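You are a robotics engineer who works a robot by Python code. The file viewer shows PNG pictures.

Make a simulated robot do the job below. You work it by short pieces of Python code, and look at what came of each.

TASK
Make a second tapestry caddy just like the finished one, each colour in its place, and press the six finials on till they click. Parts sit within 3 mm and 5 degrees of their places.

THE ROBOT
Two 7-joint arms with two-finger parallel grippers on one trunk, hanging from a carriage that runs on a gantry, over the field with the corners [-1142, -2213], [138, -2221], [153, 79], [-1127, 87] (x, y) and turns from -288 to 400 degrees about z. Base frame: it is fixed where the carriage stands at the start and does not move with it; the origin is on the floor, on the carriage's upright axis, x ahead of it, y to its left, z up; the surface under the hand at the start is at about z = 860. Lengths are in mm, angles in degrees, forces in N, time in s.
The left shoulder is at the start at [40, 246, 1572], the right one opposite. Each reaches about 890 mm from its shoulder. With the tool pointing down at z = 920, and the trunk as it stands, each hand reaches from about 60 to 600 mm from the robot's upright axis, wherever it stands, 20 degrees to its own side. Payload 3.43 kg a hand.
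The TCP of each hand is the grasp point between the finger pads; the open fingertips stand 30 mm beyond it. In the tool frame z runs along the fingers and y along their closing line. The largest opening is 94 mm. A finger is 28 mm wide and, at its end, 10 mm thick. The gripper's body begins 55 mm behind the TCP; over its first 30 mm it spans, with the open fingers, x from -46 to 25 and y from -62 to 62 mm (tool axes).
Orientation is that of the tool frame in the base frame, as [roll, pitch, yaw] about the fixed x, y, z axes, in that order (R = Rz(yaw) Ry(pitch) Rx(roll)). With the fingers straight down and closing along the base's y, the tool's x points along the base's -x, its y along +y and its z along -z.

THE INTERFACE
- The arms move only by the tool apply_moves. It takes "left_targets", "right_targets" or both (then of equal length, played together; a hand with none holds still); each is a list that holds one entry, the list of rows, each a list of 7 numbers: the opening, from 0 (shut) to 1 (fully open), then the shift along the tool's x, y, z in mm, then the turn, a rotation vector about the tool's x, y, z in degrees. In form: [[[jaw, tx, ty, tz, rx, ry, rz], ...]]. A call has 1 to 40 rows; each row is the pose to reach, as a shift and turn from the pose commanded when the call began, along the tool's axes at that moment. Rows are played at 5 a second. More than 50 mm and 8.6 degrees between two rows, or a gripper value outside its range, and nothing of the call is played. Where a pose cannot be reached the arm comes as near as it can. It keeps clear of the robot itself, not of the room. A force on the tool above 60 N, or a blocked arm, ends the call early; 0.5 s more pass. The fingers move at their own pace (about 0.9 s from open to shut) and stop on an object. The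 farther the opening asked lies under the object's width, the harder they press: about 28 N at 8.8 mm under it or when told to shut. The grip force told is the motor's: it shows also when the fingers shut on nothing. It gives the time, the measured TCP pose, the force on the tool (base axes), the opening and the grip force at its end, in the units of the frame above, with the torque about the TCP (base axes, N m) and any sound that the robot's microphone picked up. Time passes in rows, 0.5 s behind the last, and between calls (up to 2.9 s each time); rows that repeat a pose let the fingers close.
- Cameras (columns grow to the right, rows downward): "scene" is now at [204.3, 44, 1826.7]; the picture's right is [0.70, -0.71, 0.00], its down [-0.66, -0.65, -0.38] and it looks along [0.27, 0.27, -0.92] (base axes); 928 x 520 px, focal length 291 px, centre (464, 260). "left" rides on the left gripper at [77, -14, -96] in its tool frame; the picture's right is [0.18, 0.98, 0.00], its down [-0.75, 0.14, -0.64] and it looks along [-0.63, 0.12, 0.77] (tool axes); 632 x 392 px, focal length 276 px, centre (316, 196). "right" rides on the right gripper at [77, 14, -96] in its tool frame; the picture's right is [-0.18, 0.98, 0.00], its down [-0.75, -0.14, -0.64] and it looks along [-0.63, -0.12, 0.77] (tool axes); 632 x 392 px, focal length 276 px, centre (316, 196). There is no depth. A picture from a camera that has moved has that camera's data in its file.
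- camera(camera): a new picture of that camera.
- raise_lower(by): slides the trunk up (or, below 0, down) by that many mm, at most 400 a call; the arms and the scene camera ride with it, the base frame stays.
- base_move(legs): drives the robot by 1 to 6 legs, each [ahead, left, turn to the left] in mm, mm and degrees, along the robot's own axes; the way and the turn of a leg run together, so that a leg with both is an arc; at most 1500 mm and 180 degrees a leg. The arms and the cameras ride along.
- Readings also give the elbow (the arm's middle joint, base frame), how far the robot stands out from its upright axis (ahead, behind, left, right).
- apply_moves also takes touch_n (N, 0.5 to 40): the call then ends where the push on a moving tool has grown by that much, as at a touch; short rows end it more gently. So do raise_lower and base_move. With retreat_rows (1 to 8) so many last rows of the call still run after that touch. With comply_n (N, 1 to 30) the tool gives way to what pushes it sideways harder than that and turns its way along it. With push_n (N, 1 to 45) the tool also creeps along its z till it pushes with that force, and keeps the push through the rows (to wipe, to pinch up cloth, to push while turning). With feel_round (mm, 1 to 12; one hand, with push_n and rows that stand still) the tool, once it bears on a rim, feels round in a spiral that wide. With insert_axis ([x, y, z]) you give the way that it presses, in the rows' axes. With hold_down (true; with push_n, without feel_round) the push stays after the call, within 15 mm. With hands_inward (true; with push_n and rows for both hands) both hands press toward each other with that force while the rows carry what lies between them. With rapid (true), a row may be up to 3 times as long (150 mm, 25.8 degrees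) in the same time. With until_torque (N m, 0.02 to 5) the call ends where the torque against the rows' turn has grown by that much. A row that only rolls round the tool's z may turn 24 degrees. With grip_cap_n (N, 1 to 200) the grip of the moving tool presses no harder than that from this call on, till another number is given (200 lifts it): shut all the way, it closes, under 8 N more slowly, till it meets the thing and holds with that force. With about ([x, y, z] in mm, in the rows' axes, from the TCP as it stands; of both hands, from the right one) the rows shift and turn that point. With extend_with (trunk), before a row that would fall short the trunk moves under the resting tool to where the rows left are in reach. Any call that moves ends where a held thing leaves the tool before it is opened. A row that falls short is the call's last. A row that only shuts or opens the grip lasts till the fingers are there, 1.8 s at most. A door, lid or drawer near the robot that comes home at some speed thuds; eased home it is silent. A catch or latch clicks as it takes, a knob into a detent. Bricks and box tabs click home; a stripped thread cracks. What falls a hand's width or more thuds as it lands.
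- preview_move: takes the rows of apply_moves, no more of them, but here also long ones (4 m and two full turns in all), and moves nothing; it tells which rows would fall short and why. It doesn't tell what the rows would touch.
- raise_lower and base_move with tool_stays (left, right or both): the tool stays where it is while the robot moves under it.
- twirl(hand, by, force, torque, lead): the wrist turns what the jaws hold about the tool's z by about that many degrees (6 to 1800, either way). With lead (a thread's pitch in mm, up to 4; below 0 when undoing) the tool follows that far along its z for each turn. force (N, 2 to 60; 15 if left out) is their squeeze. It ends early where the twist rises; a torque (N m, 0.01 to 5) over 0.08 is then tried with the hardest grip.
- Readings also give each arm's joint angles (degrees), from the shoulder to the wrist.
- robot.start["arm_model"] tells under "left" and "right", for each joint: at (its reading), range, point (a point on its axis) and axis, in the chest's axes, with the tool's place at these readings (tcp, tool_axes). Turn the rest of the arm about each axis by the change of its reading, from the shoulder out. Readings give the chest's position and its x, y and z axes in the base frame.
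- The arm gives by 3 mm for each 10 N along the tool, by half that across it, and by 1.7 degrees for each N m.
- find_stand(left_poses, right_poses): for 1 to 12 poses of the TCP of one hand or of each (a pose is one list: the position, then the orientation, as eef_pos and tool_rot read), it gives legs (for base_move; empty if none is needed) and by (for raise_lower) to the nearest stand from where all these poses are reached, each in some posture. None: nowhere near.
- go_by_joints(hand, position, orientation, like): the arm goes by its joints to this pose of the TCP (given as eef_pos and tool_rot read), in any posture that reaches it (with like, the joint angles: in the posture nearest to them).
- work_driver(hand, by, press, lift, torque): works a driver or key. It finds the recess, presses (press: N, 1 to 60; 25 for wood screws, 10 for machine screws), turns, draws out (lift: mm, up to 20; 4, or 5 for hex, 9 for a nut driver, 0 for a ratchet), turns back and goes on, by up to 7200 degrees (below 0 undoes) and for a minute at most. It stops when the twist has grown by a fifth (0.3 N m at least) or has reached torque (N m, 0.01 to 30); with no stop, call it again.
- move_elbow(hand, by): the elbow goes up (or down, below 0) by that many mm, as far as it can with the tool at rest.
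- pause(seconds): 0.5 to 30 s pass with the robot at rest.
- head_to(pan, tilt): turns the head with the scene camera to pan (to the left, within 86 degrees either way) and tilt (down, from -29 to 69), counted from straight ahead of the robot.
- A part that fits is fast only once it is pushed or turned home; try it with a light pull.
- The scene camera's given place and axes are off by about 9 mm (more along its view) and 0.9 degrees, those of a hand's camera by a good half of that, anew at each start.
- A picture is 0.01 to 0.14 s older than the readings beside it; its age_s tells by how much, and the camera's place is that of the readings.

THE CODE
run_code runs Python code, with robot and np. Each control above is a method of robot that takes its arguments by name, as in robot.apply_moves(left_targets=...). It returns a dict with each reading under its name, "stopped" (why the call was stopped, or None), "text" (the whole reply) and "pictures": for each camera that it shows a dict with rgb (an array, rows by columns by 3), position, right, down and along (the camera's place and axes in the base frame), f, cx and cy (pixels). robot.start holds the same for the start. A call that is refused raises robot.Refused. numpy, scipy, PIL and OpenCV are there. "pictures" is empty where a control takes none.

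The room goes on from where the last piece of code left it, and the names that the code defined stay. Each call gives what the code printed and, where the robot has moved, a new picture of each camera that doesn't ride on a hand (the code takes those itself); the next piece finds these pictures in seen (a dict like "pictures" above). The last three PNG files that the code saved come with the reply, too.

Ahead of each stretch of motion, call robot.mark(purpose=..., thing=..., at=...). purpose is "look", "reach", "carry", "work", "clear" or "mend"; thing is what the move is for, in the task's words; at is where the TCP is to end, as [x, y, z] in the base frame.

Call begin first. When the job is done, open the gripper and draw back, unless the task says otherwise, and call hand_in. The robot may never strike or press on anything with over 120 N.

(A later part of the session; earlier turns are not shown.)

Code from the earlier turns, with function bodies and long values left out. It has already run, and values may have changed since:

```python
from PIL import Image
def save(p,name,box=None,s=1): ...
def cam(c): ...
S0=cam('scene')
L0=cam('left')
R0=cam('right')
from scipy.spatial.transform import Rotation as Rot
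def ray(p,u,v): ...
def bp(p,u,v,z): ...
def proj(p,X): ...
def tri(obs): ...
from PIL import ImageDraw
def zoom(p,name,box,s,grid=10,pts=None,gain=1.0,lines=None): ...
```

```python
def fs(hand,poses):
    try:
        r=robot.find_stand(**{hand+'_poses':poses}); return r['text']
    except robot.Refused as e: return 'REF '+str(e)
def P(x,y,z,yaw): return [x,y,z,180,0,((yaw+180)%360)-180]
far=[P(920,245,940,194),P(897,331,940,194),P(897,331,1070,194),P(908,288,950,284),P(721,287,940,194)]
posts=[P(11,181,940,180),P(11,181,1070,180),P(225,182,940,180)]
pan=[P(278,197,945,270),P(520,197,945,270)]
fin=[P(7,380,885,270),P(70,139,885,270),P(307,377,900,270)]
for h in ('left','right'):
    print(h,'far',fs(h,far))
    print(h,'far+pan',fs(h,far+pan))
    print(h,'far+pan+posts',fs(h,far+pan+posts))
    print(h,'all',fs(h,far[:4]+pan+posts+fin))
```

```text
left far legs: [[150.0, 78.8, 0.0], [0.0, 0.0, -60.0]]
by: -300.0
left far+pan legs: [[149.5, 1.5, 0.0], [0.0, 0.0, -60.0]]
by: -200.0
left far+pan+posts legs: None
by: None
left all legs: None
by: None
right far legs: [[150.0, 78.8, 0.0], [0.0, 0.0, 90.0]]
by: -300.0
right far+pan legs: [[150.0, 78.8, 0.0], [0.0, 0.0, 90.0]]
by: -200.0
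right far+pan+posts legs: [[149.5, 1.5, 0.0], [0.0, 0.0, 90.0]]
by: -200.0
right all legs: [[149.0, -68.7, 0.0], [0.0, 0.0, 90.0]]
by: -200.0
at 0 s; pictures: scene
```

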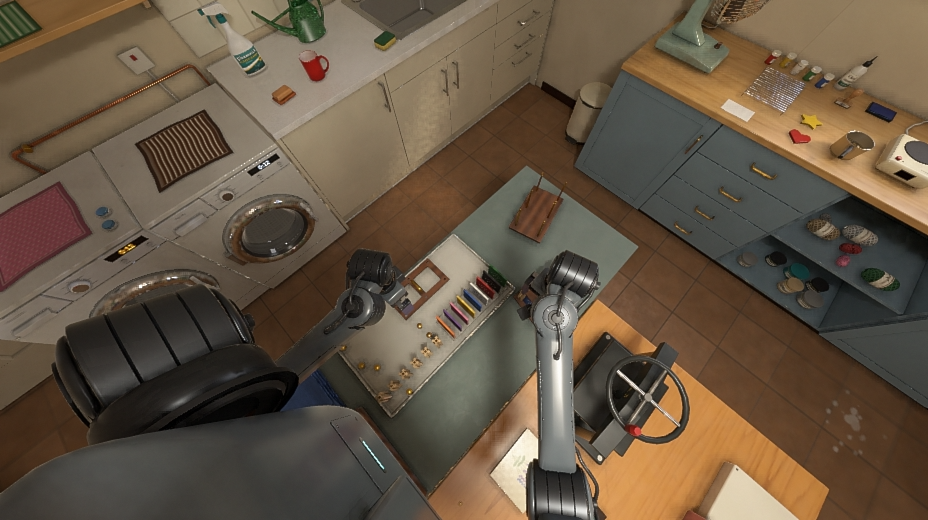

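```python
from scipy.optimize import least_squares
AM=robot.start['arm_model']
def fk(hand,q):
    m=AM[hand];R=np.eye(3);t=np.zeros(3);pts=[]
    for a,p,ax,qq in zip(m['at'],m['point'],m['axis'],q):
        p=np.array(p);ax=np.array(ax)/np.linalg.norm(ax)
        pts.append(R@p+t)
        Ri=Rot.from_rotvec(ax*np.radians(qq-a)).as_matrix()
        t=t+R@(p-Ri@p);R=R@Ri
    return R@np.array(m['tcp'])+t,R@np.array(m['tool_axes']).T,np.array(pts)
def Rm(rpy): return Rot.from_euler('xyz',rpy,degrees=True).as_matrix()
def Rz(a): return Rot.from_euler('z',a,degrees=True).as_matrix()
def ik(hand,stand,pos,R,q0,w=0.02):
    c=np.array(stand[:3],float);H=Rz(stand[3])
    pc=H.T@(np.array(pos)-c);Rc=H.T@R
    rg=np.array(AM[hand]['range']);mid=rg.mean(1);half=(rg[:,1]-rg[:,0])/2
    def f(q):
        p,Rq,_=fk(hand,q)
        return np.r_[p-pc,Rot.from_matrix(Rq@Rc.T).as_rotvec()*300,((q-mid)/half)**3*w*30]
    s=least_squares(f,np.clip(q0,rg[:,0]+1,rg[:,1]-1),bounds=(rg[:,0],rg[:,1]))
    p,Rq,pts=fk(hand,s.x)
    return s.x,np.linalg.norm(s.fun[:6]),pts@H.T+c
q0=np.array(robot.start['right_joint angles'])
allp=far+pan+posts+fin
for stand in [(149,-69,1372,90),(149,-30,1372,90),(149,-30,1372,75),(149,-30,1420,90),(149,0,1420,80)]:
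    print(stand)
    for p in allp:
        q,e,pts=ik('right',stand,p[:3],Rm(p[3:]),q0)
        print('  ',p[:3],p[5],q.round(0),round(e,1),'elbow',pts[3].round(0),'d',np.linalg.norm(pts[5]-pts[1]).round(0))
zoom(S0,'a.png',(480,290,740,520),5,grid=20,gain=1.5)
zoom(R0,'b.png',(0,0,280,392),3,grid=20,gain=1.5)
```

```text
(149, -69, 1372, 90)
   [920, 245, 940] -166 [ 24.  35.  47.  52.  43. -95. -22.] 0.0 elbow [ 607.   98. 1138.] d 640.0
   [897, 331, 940] -166 [ 39.  35.  39.  37.  47. -86. -21.] 0.0 elbow [ 605.  158. 1181.] d 663.0
   [897, 331, 1070] -166 [  32.   36.   43.   64.    1. -111.   21.] 0.0 elbow [ 613.  127. 1163.] d 628.0
   [908, 288, 950] -76 [ 25.  38.  57.  48. -45. -94. -34.] 0.0 elbow [ 625.   92. 1153.] d 646.0
   [721, 287, 940] -166 [   7.   10.   41.   96.   11. -108.   24.] 0.0 elbow [ 477.   33. 1048.] d 514.0
   [278, 197, 945] -90 [ -12.   20.  -38.  131.   24. -110.   20.] 0.0 elbow [ 496.  -73. 1050.] d 348.0
   [520, 197, 945] -90 [ -24.    8.   11.  130.   35. -111.  -41.] 0.0 elbow [ 449. -137. 1054.] d 350.0
   [11, 181, 940] -180 [  13.   -6.  -74.   98.   34. -111.  132.] 0.0 elbow [ 331.   57. 1049.] d 500.0
   [11, 181, 1070] -180 [   6.  -11.  -61.  111.    0. -115.  151.] 59.0 elbow [ 304.   21. 1048.] d 449.0
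   [225, 182, 940] -180 [  -3.   22.  -54.  128.   29. -110.  118.] 0.0 elbow [ 497.  -30. 1047.] d 363.0
   [7, 380, 885] -90 [ 28. -20. -34.  56. -34. -90.  73.] 0.0 elbow [ 260.  138. 1108.] d 637.0
   [70, 139, 885] -90 [   0.    5.  -67.  106.   11. -102.   56.] 0.0 elbow [ 395.  -14. 1032.] d 471.0
   [307, 377, 900] -90 [   6.    4.  -21.   98.   25. -104.   -3.] 0.0 elbow [ 407.   38. 1039.] d 502.0
(149, -30, 1372, 90)
   [920, 245, 940] -166 [ 16.  32.  54.  62.  32. -98. -15.] 0.0 elbow [ 597.  104. 1114.] d 624.0
   [897, 331, 940] -166 [ 28.  33.  42.  50.  44. -94. -19.] 0.0 elbow [ 598.  160. 1144.] d 643.0
   [897, 331, 1070] -166 [  26.   35.   49.   71.    1. -114.   18.] 0.0 elbow [ 608.  146. 1144.] d 606.0
   [908, 288, 950] -76 [ 20.  32.  63.  61. -30. -99. -51.] 0.0 elbow [ 598.  117. 1121.] d 628.0
   [721, 287, 940] -166 [   3.    8.   44.  101.   13. -109.   19.] 0.0 elbow [ 466.   47. 1041.] d 491.0
   [278, 197, 945] -90 [ -13.   28.  -46.  135.   29. -108.   24.] 0.0 elbow [ 533.  -40. 1065.] d 324.0
   [520, 197, 945] -90 [ -31.    7.   12.  134.   41. -109.  -45.] 0.0 elbow [ 445. -136. 1069.] d 327.0
   [11, 181, 940] -180 [  13.   -4.  -79.  101.   34. -111.  137.] 0.0 elbow [ 340.   89. 1046.] d 485.0
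   [11, 181, 1070] -180 [   4.   -8.  -66.  115.   -0. -115.  156.] 62.2 elbow [ 318.   44. 1042.] d 430.0
   [225, 182, 940] -180 [  -2.   27.  -62.  131.   32. -109.  124.] 0.0 elbow [ 525.   11. 1058.] d 342.0
   [7, 380, 885] -90 [ 18. -18. -43.  69.  -4. -94.  50.] 0.0 elbow [ 270.  131. 1080.] d 613.0
   [70, 139, 885] -90 [  -1.    7.  -71.  109.    8. -102.   64.] 0.0 elbow [ 408.   16. 1032.] d 459.0
   [307, 377, 900] -90 [   1.    6.  -23.  105.   24. -105.   -1.] 0.0 elbow [ 420.   43. 1034.] d 471.0
(149, -30, 1372, 75)
   [920, 245, 940] -166 [ 38.  27.  30.  45.  47. -91. -25.] 0.0 elbow [ 613.   95. 1156.] d 650.0
   [897, 331, 940] -166 [ 49.  25.  25.  32.  37. -84. -10.] 0.0 elbow [ 609.  142. 1193.] d 676.0
   [897, 331, 1070] -166 [  43.   28.   26.   58.    1. -108.   23.] 0.0 elbow [ 618.  115. 1177.] d 642.0
   [908, 288, 950] -76 [ 39.  34.  34.  40. -48. -89. -27.] 0.0 elbow [ 642.   76. 1176.] d 658.0
   [721, 287, 940] -166 [  12.   10.   23.   92.   14. -108.   24.] 0.0 elbow [ 489.   22. 1053.] d 530.0
   [278, 197, 945] -90 [  -7.   17.  -48.  127.   18. -111.   19.] 0.0 elbow [ 468.  -94. 1041.] d 366.0
   [520, 197, 945] -90 [ -17.   11.   -2.  127.   29. -111.  -36.] 0.0 elbow [ 443. -138. 1045.] d 367.0
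   [11, 181, 940] -180 [  10.  -11.  -83.   95.   28. -109.  131.] 0.0 elbow [ 323.   30. 1051.] d 513.0
   [11, 181, 1070] -180 [   4.  -15.  -73.  107.   -0. -115.  149.] 55.7 elbow [ 295.    7. 1054.] d 465.0
   [225, 182, 940] -180 [   1.   18.  -63.  124.   24. -111.  116.] 0.0 elbow [ 475.  -57. 1041.] d 380.0
   [7, 380, 885] -90 [ 19. -23. -52.  63. -14. -89.  54.] 28.2 elbow [ 277.   95. 1091.] d 628.0
   [70, 139, 885] -90 [   0.    2.  -76.  104.    4. -102.   57.] 0.0 elbow [ 382.  -41. 1032.] d 483.0
   [307, 377, 900] -90 [  11.   -1.  -35.   93.   25. -103.   -5.] 0.0 elbow [ 399.   35. 1044.] d 524.0
(149, -30, 1420, 90)
   [920, 245, 940] -166 [ 23.  32.  55.  49.  46. -87. -31.] 0.0 elbow [ 599.  132. 1176.] d 644.0
   [897, 331, 940] -166 [ 34.  33.  48.  38.  45. -81. -23.] 0.0 elbow [ 597.  179. 1205.] d 663.0
   [897, 331, 1070] -166 [  24.   33.   50.   68.    1. -108.   18.] 0.0 elbow [ 599.  140. 1181.] d 617.0
   [908, 288, 950] -76 [ 18.  38.  59.  47. -47. -87. -34.] 0.0 elbow [ 624.  102. 1185.] d 647.0
   [721, 287, 940] -166 [   2.    8.   43.   95.   21. -102.   13.] 0.0 elbow [ 461.   44. 1088.] d 517.0
   [278, 197, 945] -90 [ -16.   26.  -45.  128.   33. -100.   18.] 0.0 elbow [ 521.  -57. 1111.] d 361.0
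   [520, 197, 945] -90 [ -30.    3.   11.  127.   46. -101.  -53.] 0.0 elbow [ 420. -131. 1111.] d 363.0
   [11, 181, 940] -180 [   9.   -4.  -79.   95.   39. -104.  131.] 0.0 elbow [ 340.   71. 1090.] d 511.0
   [11, 181, 1070] -180 [   3.   -8.  -66.  111.    0. -115.  156.] 30.8 elbow [ 321.   43. 1090.] d 449.0
   [225, 182, 940] -180 [  -6.   26.  -62.  124.   38. -101.  117.] 0.0 elbow [ 518.   -7. 1103.] d 378.0
   [7, 380, 885] -90 [ 25. -17. -41.  54. -40. -83.  83.] 0.0 elbow [ 274.  168. 1144.] d 638.0
   [70, 139, 885] -90 [ -2.   7. -70. 101.   7. -94.  63.] 0.0 elbow [ 408.    9. 1080.] d 491.0
   [307, 377, 900] -90 [ -0.   4. -22.  98.  28. -97.  -6.] 0.0 elbow [ 406.   36. 1081.] d 501.0
(149, 0, 1420, 80)
   [920, 245, 940] -166 [ 30.  28.  44.  48.  46. -86. -30.] 0.0 elbow [ 602.  126. 1180.] d 646.0
   [897, 331, 940] -166 [ 40.  27.  37.  37.  43. -80. -21.] 0.0 elbow [ 600.  172. 1210.] d 667.0
   [897, 331, 1070] -166 [  31.   28.   38.   66.    1. -107.   19.] 0.0 elbow [ 603.  133. 1185.] d 621.0
   [908, 288, 950] -76 [ 26.  35.  45.  45. -47. -86. -31.] 0.0 elbow [ 630.   94. 1190.] d 650.0
   [721, 287, 940] -166 [   4.    8.   31.   94.   22. -102.   13.] 0.0 elbow [ 468.   37. 1089.] d 522.0
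   [278, 197, 945] -90 [ -12.   25.  -52.  127.   27. -101.   19.] 0.0 elbow [ 508.  -73. 1105.] d 369.0
   [520, 197, 945] -90 [ -27.    8.    2.  126.   42. -102.  -49.] 0.0 elbow [ 422. -135. 1107.] d 369.0
   [11, 181, 940] -180 [   8.   -7.  -86.   93.   36. -103.  131.] 0.0 elbow [ 337.   57. 1091.] d 518.0
   [11, 181, 1070] -180 [   3.  -10.  -74.  109.    0. -115.  155.] 29.4 elbow [ 317.   35. 1092.] d 458.0
   [225, 182, 940] -180 [  -2.   24.  -69.  123.   35. -101.  117.] 0.0 elbow [ 509.  -23. 1099.] d 385.0
   [7, 380, 885] -90 [ 22. -23. -50.  53. -27. -83.  71.] 0.0 elbow [ 270.  152. 1146.] d 648.0
   [70, 139, 885] -90 [ -1.   6. -77. 100.   1. -94.  66.] 0.0 elbow [ 403.   -5. 1080.] d 497.0
   [307, 377, 900] -90 [  2.   2. -31.  96.  26. -97.  -5.] 0.0 elbow [ 403.   34. 1082.] d 512.0
at 0 s; pictures: a.png, b.png
```

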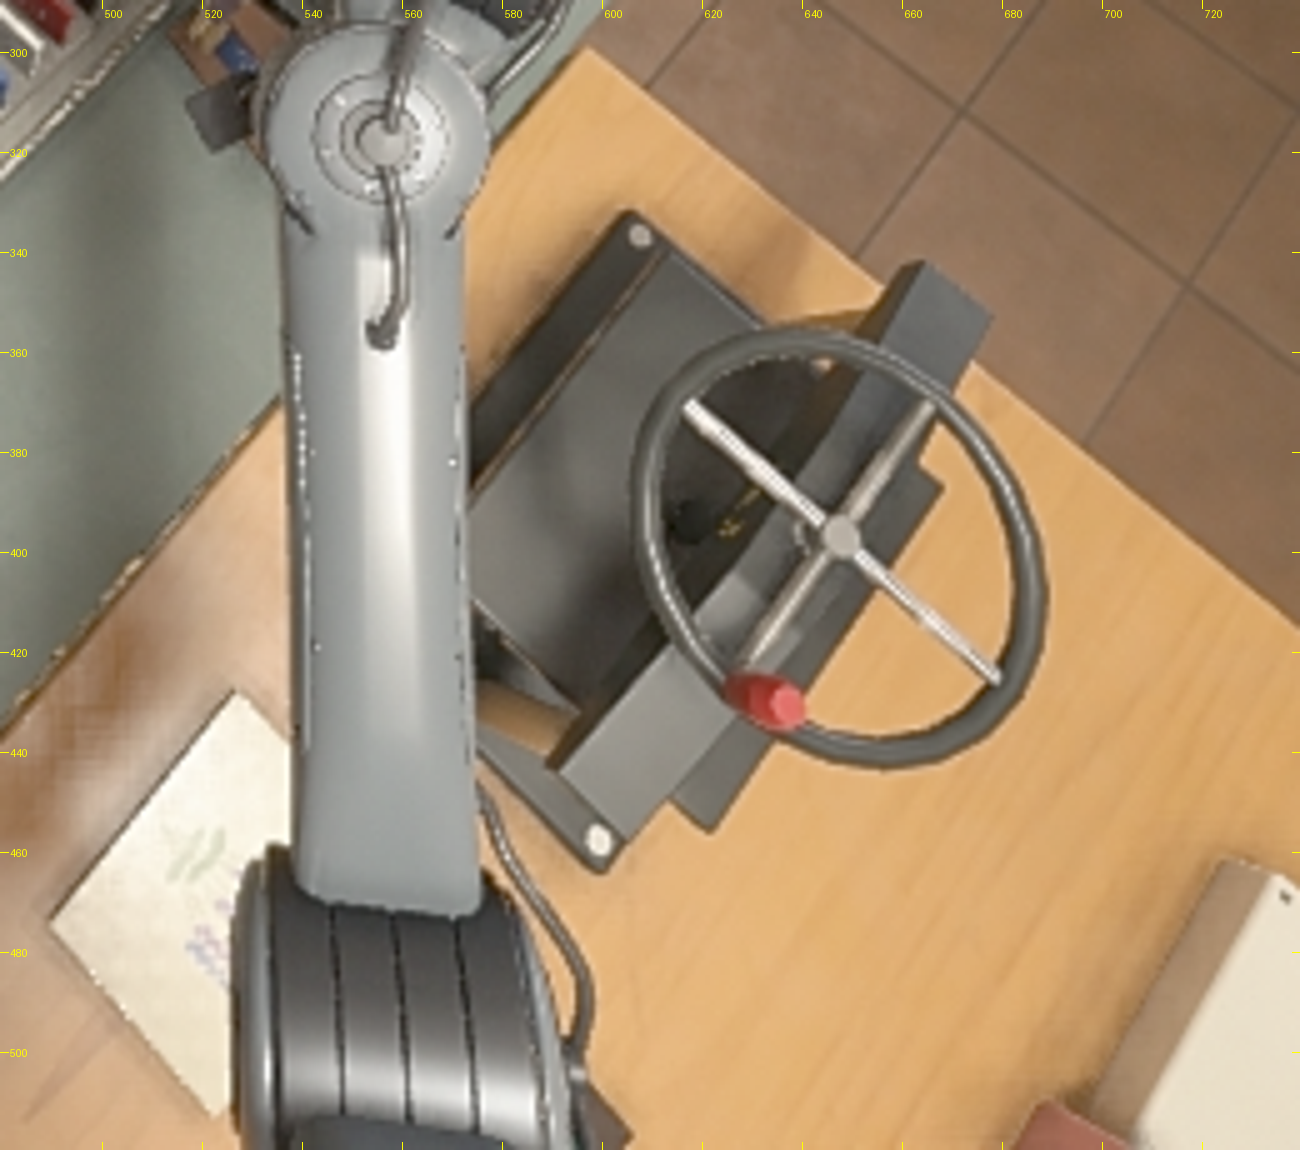

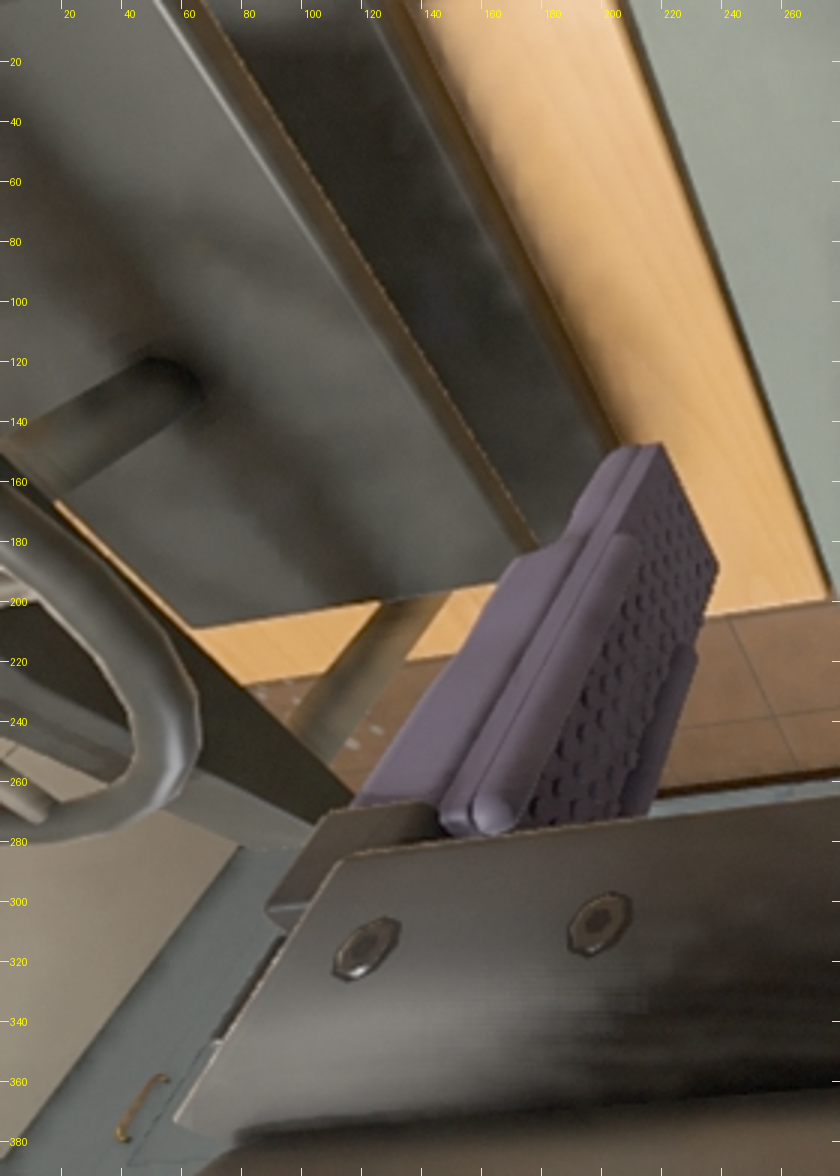

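```python
print('spindle foot',tri([(S0,617,394),(R0,50,132)]))
print('platen corner',tri([(S0,612,340),(R0,178,185)]))
print('beam corner',tri([(S0,664,341.5),(R0,128,275)]))
print('spoke end',tri([(S0,666,368.5),(R0,20,275)]))
print('spoke end2',tri([(S0,615,368),(R0,15,195)]))
sp=tri([(S0,617,394),(R0,50,132)])[0]
for z in (1100,1130,1160,1190,1220):
    print(z,bp(S0,648,397,z),bp(S0,608,380,z),bp(S0,637,431,z+50),bp(S0,664,341.5,z-50),bp(S0,589,443,z-50))
print(bp(S0,597,298,860),bp(S0,607,336,880),bp(S0,599,457,880),bp(S0,735,462,900))
zoom(S0,'a.png',(150,300,520,520),4,grid=20,gain=1.7)
```

```text
spindle foot (array([ 464.3, -260.1,  995.8]), [array([ 0.7, -0.7]), array([-1.2, -2.3])])
platen corner (array([ 576.6, -180.6,  971.1]), [array([-0.2,  0.7]), array([1.1, 1.3])])
beam corner (array([ 635.5, -251.2, 1059.3]), [array([ 0.2, -2. ]), array([-3.3, -2.4])])
spoke end (array([ 548.8, -264.7, 1117.9]), [array([ 0.2, -0.4]), array([-0.9, -0.7])])
spoke end2 (array([ 465.5, -180.6, 1121. ]), [array([-0.,  0.]), array([0.1, 0.1])])
1100 [ 473.6 -274.9 1100. ] [ 439.9 -190.5 1100. ] [ 384.5 -270.3 1150. ] [ 635.9 -257.  1050. ] [ 312.8 -251.7 1050. ]
1130 [ 462.5 -261.8 1130. ] [ 430.1 -180.8 1130. ] [ 376.5 -256.4 1180. ] [ 619.2 -245.4 1080. ] [ 308.6 -240.3 1080. ]
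1160 [ 451.3 -248.6 1160. ] [ 420.4 -171.1 1160. ] [ 368.5 -242.5 1210. ] [ 602.5 -233.8 1110. ] [ 304.5 -228.9 1110. ]
1190 [ 440.2 -235.4 1190. ] [ 410.7 -161.4 1190. ] [ 360.5 -228.5 1240. ] [ 585.9 -222.2 1140. ] [ 300.3 -217.5 1140. ]
1220 [ 429.1 -222.3 1220. ] [ 401.  -151.8 1220. ] [ 352.5 -214.6 1270. ] [ 569.2 -210.5 1170. ] [ 296.1 -206.  1170. ]
[709.4 -94.  860. ] [ 618.  -185.6  880. ] [ 328.7 -355.4  880. ] [ 572.9 -611.8  900. ]
at 0 s; pictures: a.png
```

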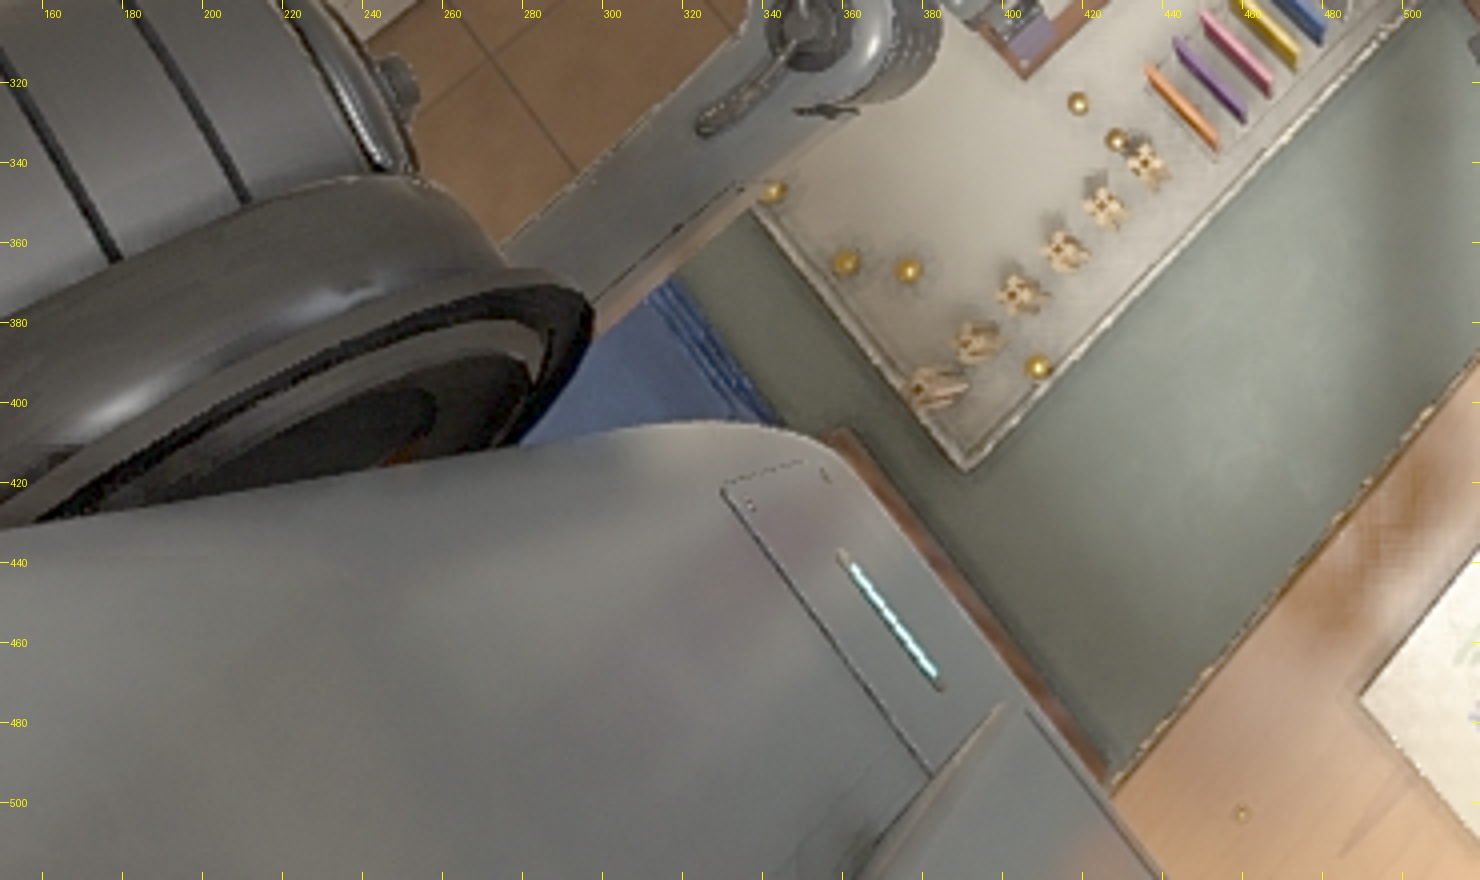

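```python
import time
rg=np.array(AM['right']['range'])
def chk(stand,poses,verbose=True):
    for p in poses:
        q,e,pts=ik('right',stand,p[:3],Rm(p[3:]),q0)
        print('  ',p[:3],p[5],q.round(0),'err',round(e,1),'marg',np.minimum(q-rg[:,0],rg[:,1]-q).min().round(0),'elbow',pts[3].round(0),'d',np.linalg.norm(pts[5]-pts[1]).round(0))
A=[P(11,181,955,0),P(11,181,1020,0),P(225,182,955,0),P(225,182,1040,0),P(400,330,1060,320),P(721,287,1095,284),P(744,200,1095,284),P(920,245,1095,284),P(897,331,960,284),P(897,331,1095,284),P(7,380,900,330),P(70,139,900,0)]
for st in [(148,-10,1460,90),(148,-10,1460,100),(148,20,1480,90)]:
    print(st);chk(st,A)
```

```text
(148, -10, 1460, 90)
   [11, 181, 955] 0 [  2.  -3. -71.  95.   7. -98. -26.] err 0.0 marg 17.0 elbow [ 349.   52. 1124.] d 519.0
   [11, 181, 1020] 0 [   4.   -4.  -72.  104.   10. -109.  -27.] err 0.0 marg 6.0 elbow [ 343.   65. 1125.] d 482.0
   [225, 182, 955] 0 [-13.  25. -57. 123.  28. -95. -57.] err 0.0 marg 20.0 elbow [ 515.  -23. 1147.] d 389.0
   [225, 182, 1040] 0 [  -8.   27.  -58.  135.   20. -109.  -48.] err 0.0 marg 6.0 elbow [ 524.    1. 1147.] d 323.0
   [400, 330, 1060] -40 [ -12.   -0.    1.  128.    0. -115.  -51.] err 2.3 marg 0.0 elbow [ 394.  -11. 1122.] d 366.0
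   [721, 287, 1095] -76 [   5.    6.   52.  111.   -0. -115.  -66.] err 21.7 marg 0.0 elbow [ 453.   77. 1128.] d 451.0
   [744, 200, 1095] -76 [   1.    2.   64.  116.   -0. -115.  -78.] err 24.9 marg 0.0 elbow [ 437.   51. 1123.] d 425.0
   [920, 245, 1095] -76 [  15.   31.   65.   75.   -4. -109.  -79.] err 0.0 marg 6.0 elbow [ 594.  114. 1197.] d 594.0
   [897, 331, 960] -76 [ 19.  40.  50.  39. -44. -79. -31.] err 0.0 marg 36.0 elbow [ 631.  129. 1236.] d 663.0
   [897, 331, 1095] -76 [  22.   31.   54.   69.   -4. -107.  -70.] err 0.0 marg 8.0 elbow [ 592.  150. 1210.] d 612.0
   [7, 380, 900] -30 [ 26. -16. -47.  52. -44. -77.  32.] err 0.0 marg 7.0 elbow [ 280.  190. 1182.] d 640.0
   [70, 139, 900] 0 [ -3.   8. -70.  99.  -5. -90. -15.] err 0.0 marg 25.0 elbow [ 412.   24. 1120.] d 504.0
(148, -10, 1460, 100)
   [11, 181, 955] 0 [  1.   1. -67.  99.  10. -99. -23.] err 0.0 marg 16.0 elbow [ 359.   87. 1121.] d 500.0
   [11, 181, 1020] 0 [   4.    1.  -68.  108.   11. -109.  -22.] err 0.0 marg 6.0 elbow [ 352.  100. 1122.] d 462.0
   [225, 182, 955] 0 [-16.  30. -57. 126.  35. -93. -54.] err 0.0 marg 18.0 elbow [ 540.   28. 1161.] d 369.0
   [225, 182, 1040] 0 [  -9.   35.  -61.  140.   29. -107.  -41.] err 0.0 marg 4.0 elbow [ 557.   72. 1167.] d 300.0
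   [400, 330, 1060] -40 [ -21.   11.    1.  133.   26. -115.  -61.] err 0.0 marg 0.0 elbow [ 462.   -3. 1138.] d 333.0
   [721, 287, 1095] -76 [   2.    4.   67.  114.   -0. -115.  -72.] err 23.8 marg 0.0 elbow [ 433.  104. 1125.] d 436.0
   [744, 200, 1095] -76 [   0.    2.   80.  117.   -0. -115.  -84.] err 25.5 marg 0.0 elbow [ 421.   86. 1122.] d 419.0
   [920, 245, 1095] -76 [   5.   33.   81.   76.   -2. -109.  -85.] err 0.0 marg 6.0 elbow [ 585.  139. 1194.] d 590.0
   [897, 331, 960] -76 [  6.  40.  71.  43. -47. -81. -33.] err 0.0 marg 34.0 elbow [ 616.  149. 1223.] d 653.0
   [897, 331, 1095] -76 [  12.   34.   70.   73.   -2. -108.  -76.] err 0.0 marg 7.0 elbow [ 581.  173. 1202.] d 601.0
   [7, 380, 900] -30 [ 20.  -9. -38.  63. -46. -82.  34.] err 0.0 marg 14.0 elbow [ 289.  196. 1158.] d 611.0
   [70, 139, 900] 0 [ -5.  11. -67. 102.  -2. -90. -10.] err 0.0 marg 25.0 elbow [ 423.   63. 1122.] d 490.0
(148, 20, 1480, 90)
   [11, 181, 955] 0 [  1.  -1. -73.  94.   2. -95. -19.] err 0.0 marg 20.0 elbow [ 357.   73. 1142.] d 523.0
   [11, 181, 1020] 0 [   2.   -2.  -75.  103.    6. -106.  -21.] err 0.0 marg 9.0 elbow [ 353.   82. 1143.] d 484.0
   [225, 182, 955] 0 [-14.  28. -62. 121.  30. -91. -54.] err 0.0 marg 23.0 elbow [ 528.    0. 1173.] d 395.0
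   [225, 182, 1040] 0 [  -8.   31.  -65.  135.   22. -104.  -42.] err 0.0 marg 9.0 elbow [ 545.   30. 1177.] d 326.0
   [400, 330, 1060] -40 [ -17.   14.  -11.  129.   27. -112.  -60.] err 0.0 marg 3.0 elbow [ 471.   -6. 1155.] d 355.0
   [721, 287, 1095] -76 [   2.    4.   55.  112.   -0. -115.  -69.] err 10.7 marg 0.0 elbow [ 441.   92. 1145.] d 443.0
   [744, 200, 1095] -76 [   0.    1.   68.  116.   -0. -115.  -82.] err 12.7 marg 0.0 elbow [ 427.   73. 1142.] d 424.0
   [920, 245, 1095] -76 [  12.   29.   69.   76.   -5. -107.  -81.] err 0.0 marg 8.0 elbow [ 585.  130. 1207.] d 590.0
   [897, 331, 960] -76 [ 15.  39.  54.  41. -44. -77. -32.] err 0.0 marg 38.0 elbow [ 625.  140. 1243.] d 660.0
   [897, 331, 1095] -76 [  18.   29.   58.   72.   -4. -106.  -73.] err 0.0 marg 9.0 elbow [ 583.  164. 1216.] d 603.0
   [7, 380, 900] -30 [ 23. -14. -51.  54. -42. -76.  33.] err 0.0 marg 9.0 elbow [ 288.  205. 1191.] d 636.0
   [70, 139, 900] 0 [ -2.   9. -73.  96. -20. -87.   3.] err 0.0 marg 28.0 elbow [ 416.   60. 1140.] d 513.0
at 0 s; pictures: none, as the robot has not moved
```

```python
print(fs('right',[P(11,181,955,0),P(11,181,1000,0),P(139,181,955,0),P(225,182,955,0),P(225,182,1020,0),P(721,287,1090,284),P(920,245,1090,284),P(897,331,960,284),P(920,245,960,284)]))
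print(fs('right',[P(11,181,955,0),P(11,181,1000,0),P(139,181,955,0),P(225,182,955,0),P(225,182,1020,0),P(897,331,960,284),P(920,245,960,284),P(70,139,900,0),P(7,380,900,330)]))
print(fs('right',[P(11,181,955,0),P(11,181,1000,0),P(139,181,955,0),P(225,182,955,0),P(897,331,1000,284),P(920,245,1000,284)]))
print(robot.preview_move(right_targets=[[[1,200,100,100,0,0,0],[1,380,100,100,0,0,0],[1,460,-30,100,0,0,0]]])['text'])
chk((148,40,1505,90),A+[P(278,197,955,270),P(278,197,1040,270),P(520,197,955,270),P(520,197,1040,270),P(908,288,960,284),P(876,234,960,194),P(853,320,960,194),P(853,320,960,14),P(307,377,910,270)])
```

```text
legs: [[149.5, 1.5, 0.0], [0.0, 0.0, 90.0]]
by: -200.0
legs: [[149.0, -68.7, 0.0], [0.0, 0.0, 90.0]]
by: -400.0
legs: [[149.5, 1.5, 0.0], [0.0, 0.0, 90.0]]
by: -200.0
every row is in reach
   [11, 181, 955] 0 [  0.  -1. -74.  91.  -4. -92. -12.] err 0.0 marg 22.0 elbow [ 361.   89. 1166.] d 535.0
   [11, 181, 1020] 0 [   1.   -1.  -76.  101.    4. -102.  -17.] err 0.0 marg 13.0 elbow [ 360.   93. 1167.] d 494.0
   [225, 182, 955] 0 [-16.  28. -63. 118.  30. -86. -54.] err 0.0 marg 26.0 elbow [ 529.    8. 1201.] d 411.0
   [225, 182, 1040] 0 [ -8.  33. -69. 132.  22. -99. -40.] err 0.0 marg 12.0 elbow [ 556.   47. 1207.] d 339.0
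   [400, 330, 1060] -40 [ -21.   15.  -13.  129.   32. -107.  -63.] err 0.0 marg 8.0 elbow [ 476.   -9. 1187.] d 357.0
   [721, 287, 1095] -76 [  -3.    5.   52.  112.   13. -114.  -78.] err 0.0 marg 1.0 elbow [ 447.   82. 1169.] d 445.0
   [744, 200, 1095] -76 [  -5.    1.   66.  115.   11. -114.  -90.] err 0.0 marg 1.0 elbow [ 430.   66. 1167.] d 430.0
   [920, 245, 1095] -76 [  10.   28.   72.   75.   -7. -105.  -82.] err 0.0 marg 10.0 elbow [ 578.  141. 1225.] d 593.0
   [897, 331, 960] -76 [ 12.  38.  54.  39. -41. -73. -36.] err 0.0 marg 37.0 elbow [ 623.  150. 1264.] d 665.0
   [897, 331, 1095] -76 [  16.   28.   61.   72.   -6. -103.  -73.] err 0.0 marg 12.0 elbow [ 575.  172. 1232.] d 603.0
   [7, 380, 900] -30 [ 22. -13. -56.  52. -39. -72.  34.] err 0.0 marg 10.0 elbow [ 291.  220. 1212.] d 642.0
   [70, 139, 900] 0 [  2.   9. -78.  91. -27. -82.  15.] err 0.0 marg 32.0 elbow [ 415.   97. 1166.] d 530.0
   [278, 197, 955] -90 [-28.  25. -47. 121.  38. -83.  14.] err 0.0 marg 23.0 elbow [ 518.  -47. 1215.] d 396.0
   [278, 197, 1040] -90 [-14.  38. -62. 135.  38. -96.  31.] err 0.0 marg 9.0 elbow [ 583.   26. 1227.] d 321.0
   [520, 197, 955] -90 [-25. -23.  31. 119.  53. -83. -90.] err 0.0 marg 0.0 elbow [ 276.  -29. 1205.] d 399.0
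   [520, 197, 1040] -90 [-40.  -2.  14. 134.  54. -99. -66.] err 0.0 marg 10.0 elbow [ 388. -112. 1224.] d 324.0
   [908, 288, 960] -76 [  7.  37.  61.  42. -44. -74. -38.] err 0.0 marg 40.0 elbow [ 622.  127. 1257.] d 658.0
   [876, 234, 960] -166 [ 13.  21.  67.  62.  43. -84. -36.] err 0.0 marg 31.0 elbow [ 544.  159. 1210.] d 618.0
   [853, 320, 960] -166 [ 19.  21.  58.  57.  44. -82. -27.] err 0.0 marg 33.0 elbow [ 539.  194. 1219.] d 628.0
   [853, 320, 960] 14 [   6.   31.   58.   52.  -56.  -77. -111.] err 0.0 marg 28.0 elbow [ 593.  126. 1233.] d 628.0
   [307, 377, 910] -90 [ -9.   7. -12.  95. -41. -83.  54.] err 0.0 marg 30.0 elbow [ 427.   58. 1167.] d 510.0
at 0 s; pictures: scene
```

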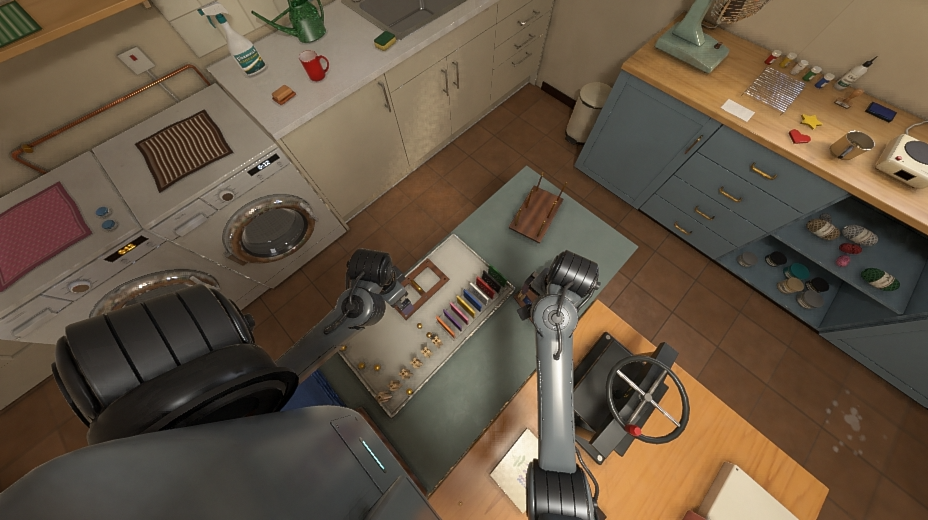

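```python
LOG=[]
def show(r,h='right'):
    print('t',r['t'],'stop',r['stopped'],'pos',r[h+'_eef_pos'],'rot',r[h+'_tool_rot'],'F',r[h+'_force'],'T',r[h+'_ft_torque'],'w',r[h+'_grip_width'],'gf',r[h+'_grip_force'])
    print('   q',r[h+'_joint angles'],'elbow',r[h+'_elbow'],'chest',r['chest position'])
    LOG.append(r)
robot.mark(purpose='reach',thing='the first post',at=[120,490,1170])
r=robot.base_move(legs=[[135.9,-96.6,90]]);print(r['text']);LOG.append(r)
R1=cam('right');L1=cam('left');S1=cam('scene')
save(R1,'a.png',None,2);save(L1,'b.png',None,2)
```

```text
t: 4.3
left_eef_pos: [-172.1, 250.6, 1116.6]
left_tool_rot: [180.0, 0.0, -90.1]
left_force: [-0.9, 0.1, 0.0]
left_ft_torque: [-0.02, 0.01, -0.01]
left_grip_width: 93.7
left_grip_force: 0.0
left_joint angles: [-34.0, 6.4, 2.8, 133.4, 36.3, -101.7, -34.5]
left_elbow: [-137.6, -100.3, 1275.4]
right_eef_pos: [120.7, 486.1, 1171.9]
right_tool_rot: [179.9, 0.0, -90.2]
right_force: [-0.4, -0.4, -0.3]
right_ft_torque: [-0.03, 0.02, 0.02]
right_grip_width: 94.1
right_grip_force: 0.0
right_joint angles: [22.2, -7.8, -41.0, 86.9, 25.6, -110.6, 16.6]
right_elbow: [327.5, 214.6, 1274.1]
trunk travel left (down, up): [-725.0, 56.0]
robot x, y, heading: [147.5, 23.7, 90.0]
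stands out: [510.0, 186.0, 383.0, 311.0]
chest position: [149.0, 24.0, 1572.4]
chest axes: [[0.0008, 1.0, 0.0], [-1.0, 0.0008, 0.0001], [0.0001, 0.0, 1.0]]
head pan, tilt: [44.8, 67.4]
at 4 s; pictures: scene, a.png, b.png
```

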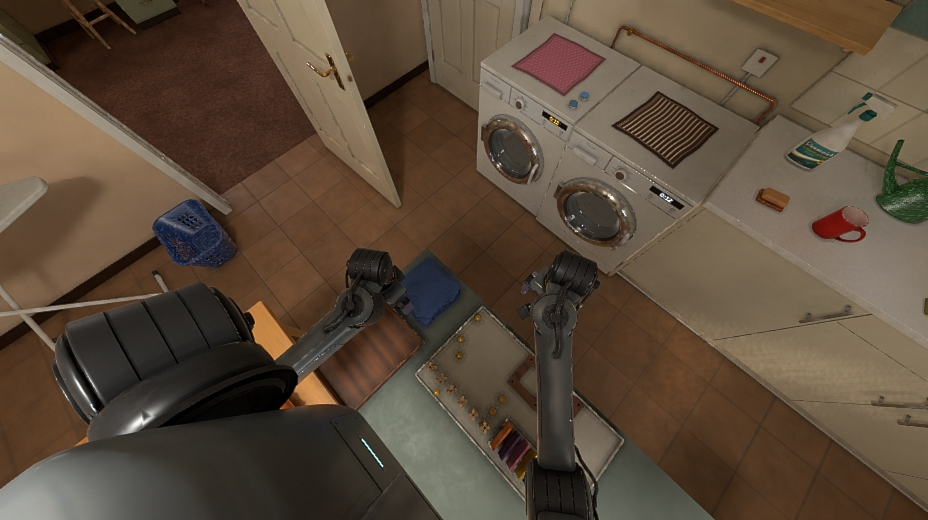

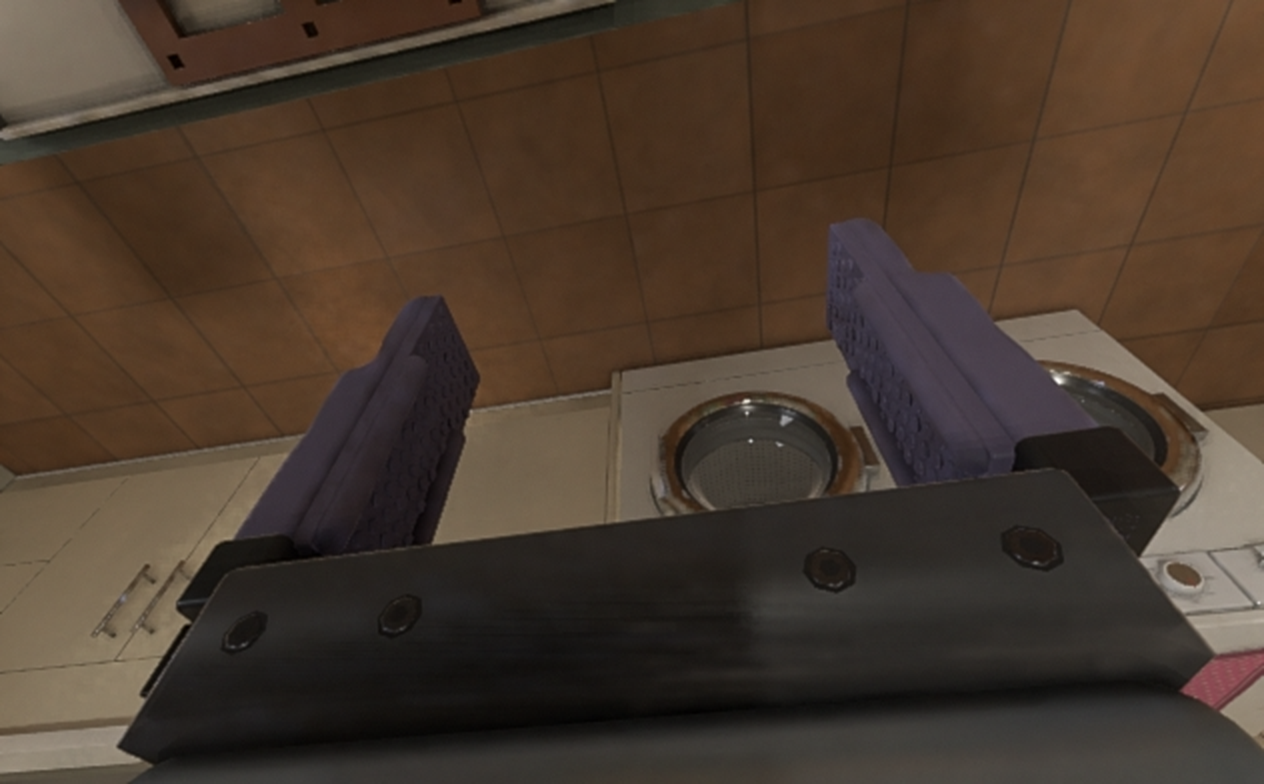

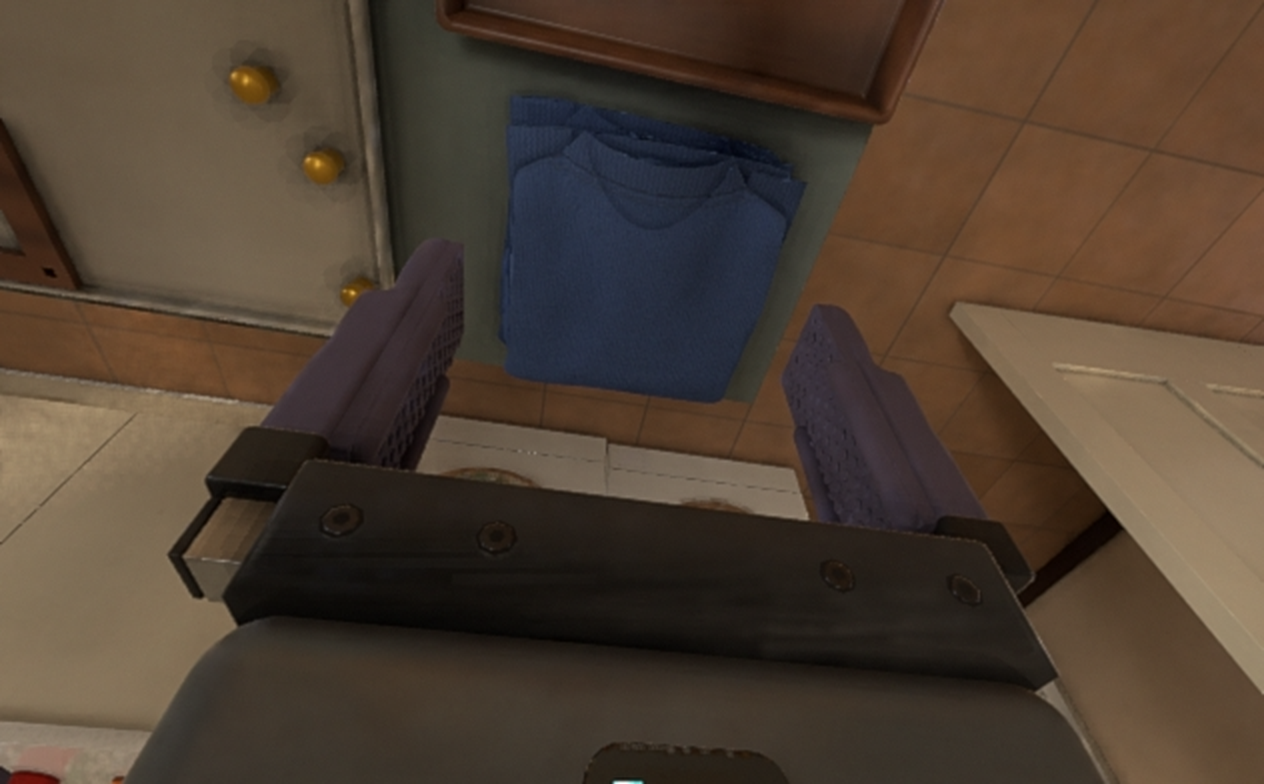

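```python
robot.mark(purpose='reach',thing='the first post',at=[120,486,1092])
r=robot.raise_lower(by=-80);show(r)
robot.mark(purpose='look',thing='the finished caddy and the bare base',at=[120,486,1092])
r=robot.head_to(pan=-55,tilt=66);show(r)
S2=cam('scene');R2=cam('right')
def prev(rows,h='right'):
    return robot.preview_move(**{h+'_targets':[rows]})['text']
save(S2,'a.png',(280,100,780,460),3)
```

```text
t 5.9 stop None pos [119.4, 486.4, 1092.1] rot [179.9, 0.0, -90.2] F [0.1, 0.3, -0.5] T [0.01, 0.0, -0.02] w 94.1 gf 0.0
   q [22.3, -7.7, -41.1, 86.9, 26.0, -110.7, 16.4] elbow [328.3, 213.0, 1190.6] chest [148.6, 24.8, 1491.9]
t 8.0 stop None pos [119.2, 486.3, 1091.8] rot [179.9, 0.0, -90.1] F [0.1, -0.3, 0.6] T [0.01, 0.0, 0.02] w 94.1 gf 0.0
   q [22.3, -7.8, -41.1, 86.9, 26.0, -110.7, 16.4] elbow [328.3, 213.0, 1190.6] chest [148.5, 24.8, 1491.8]
at 8 s; pictures: scene, a.png
```

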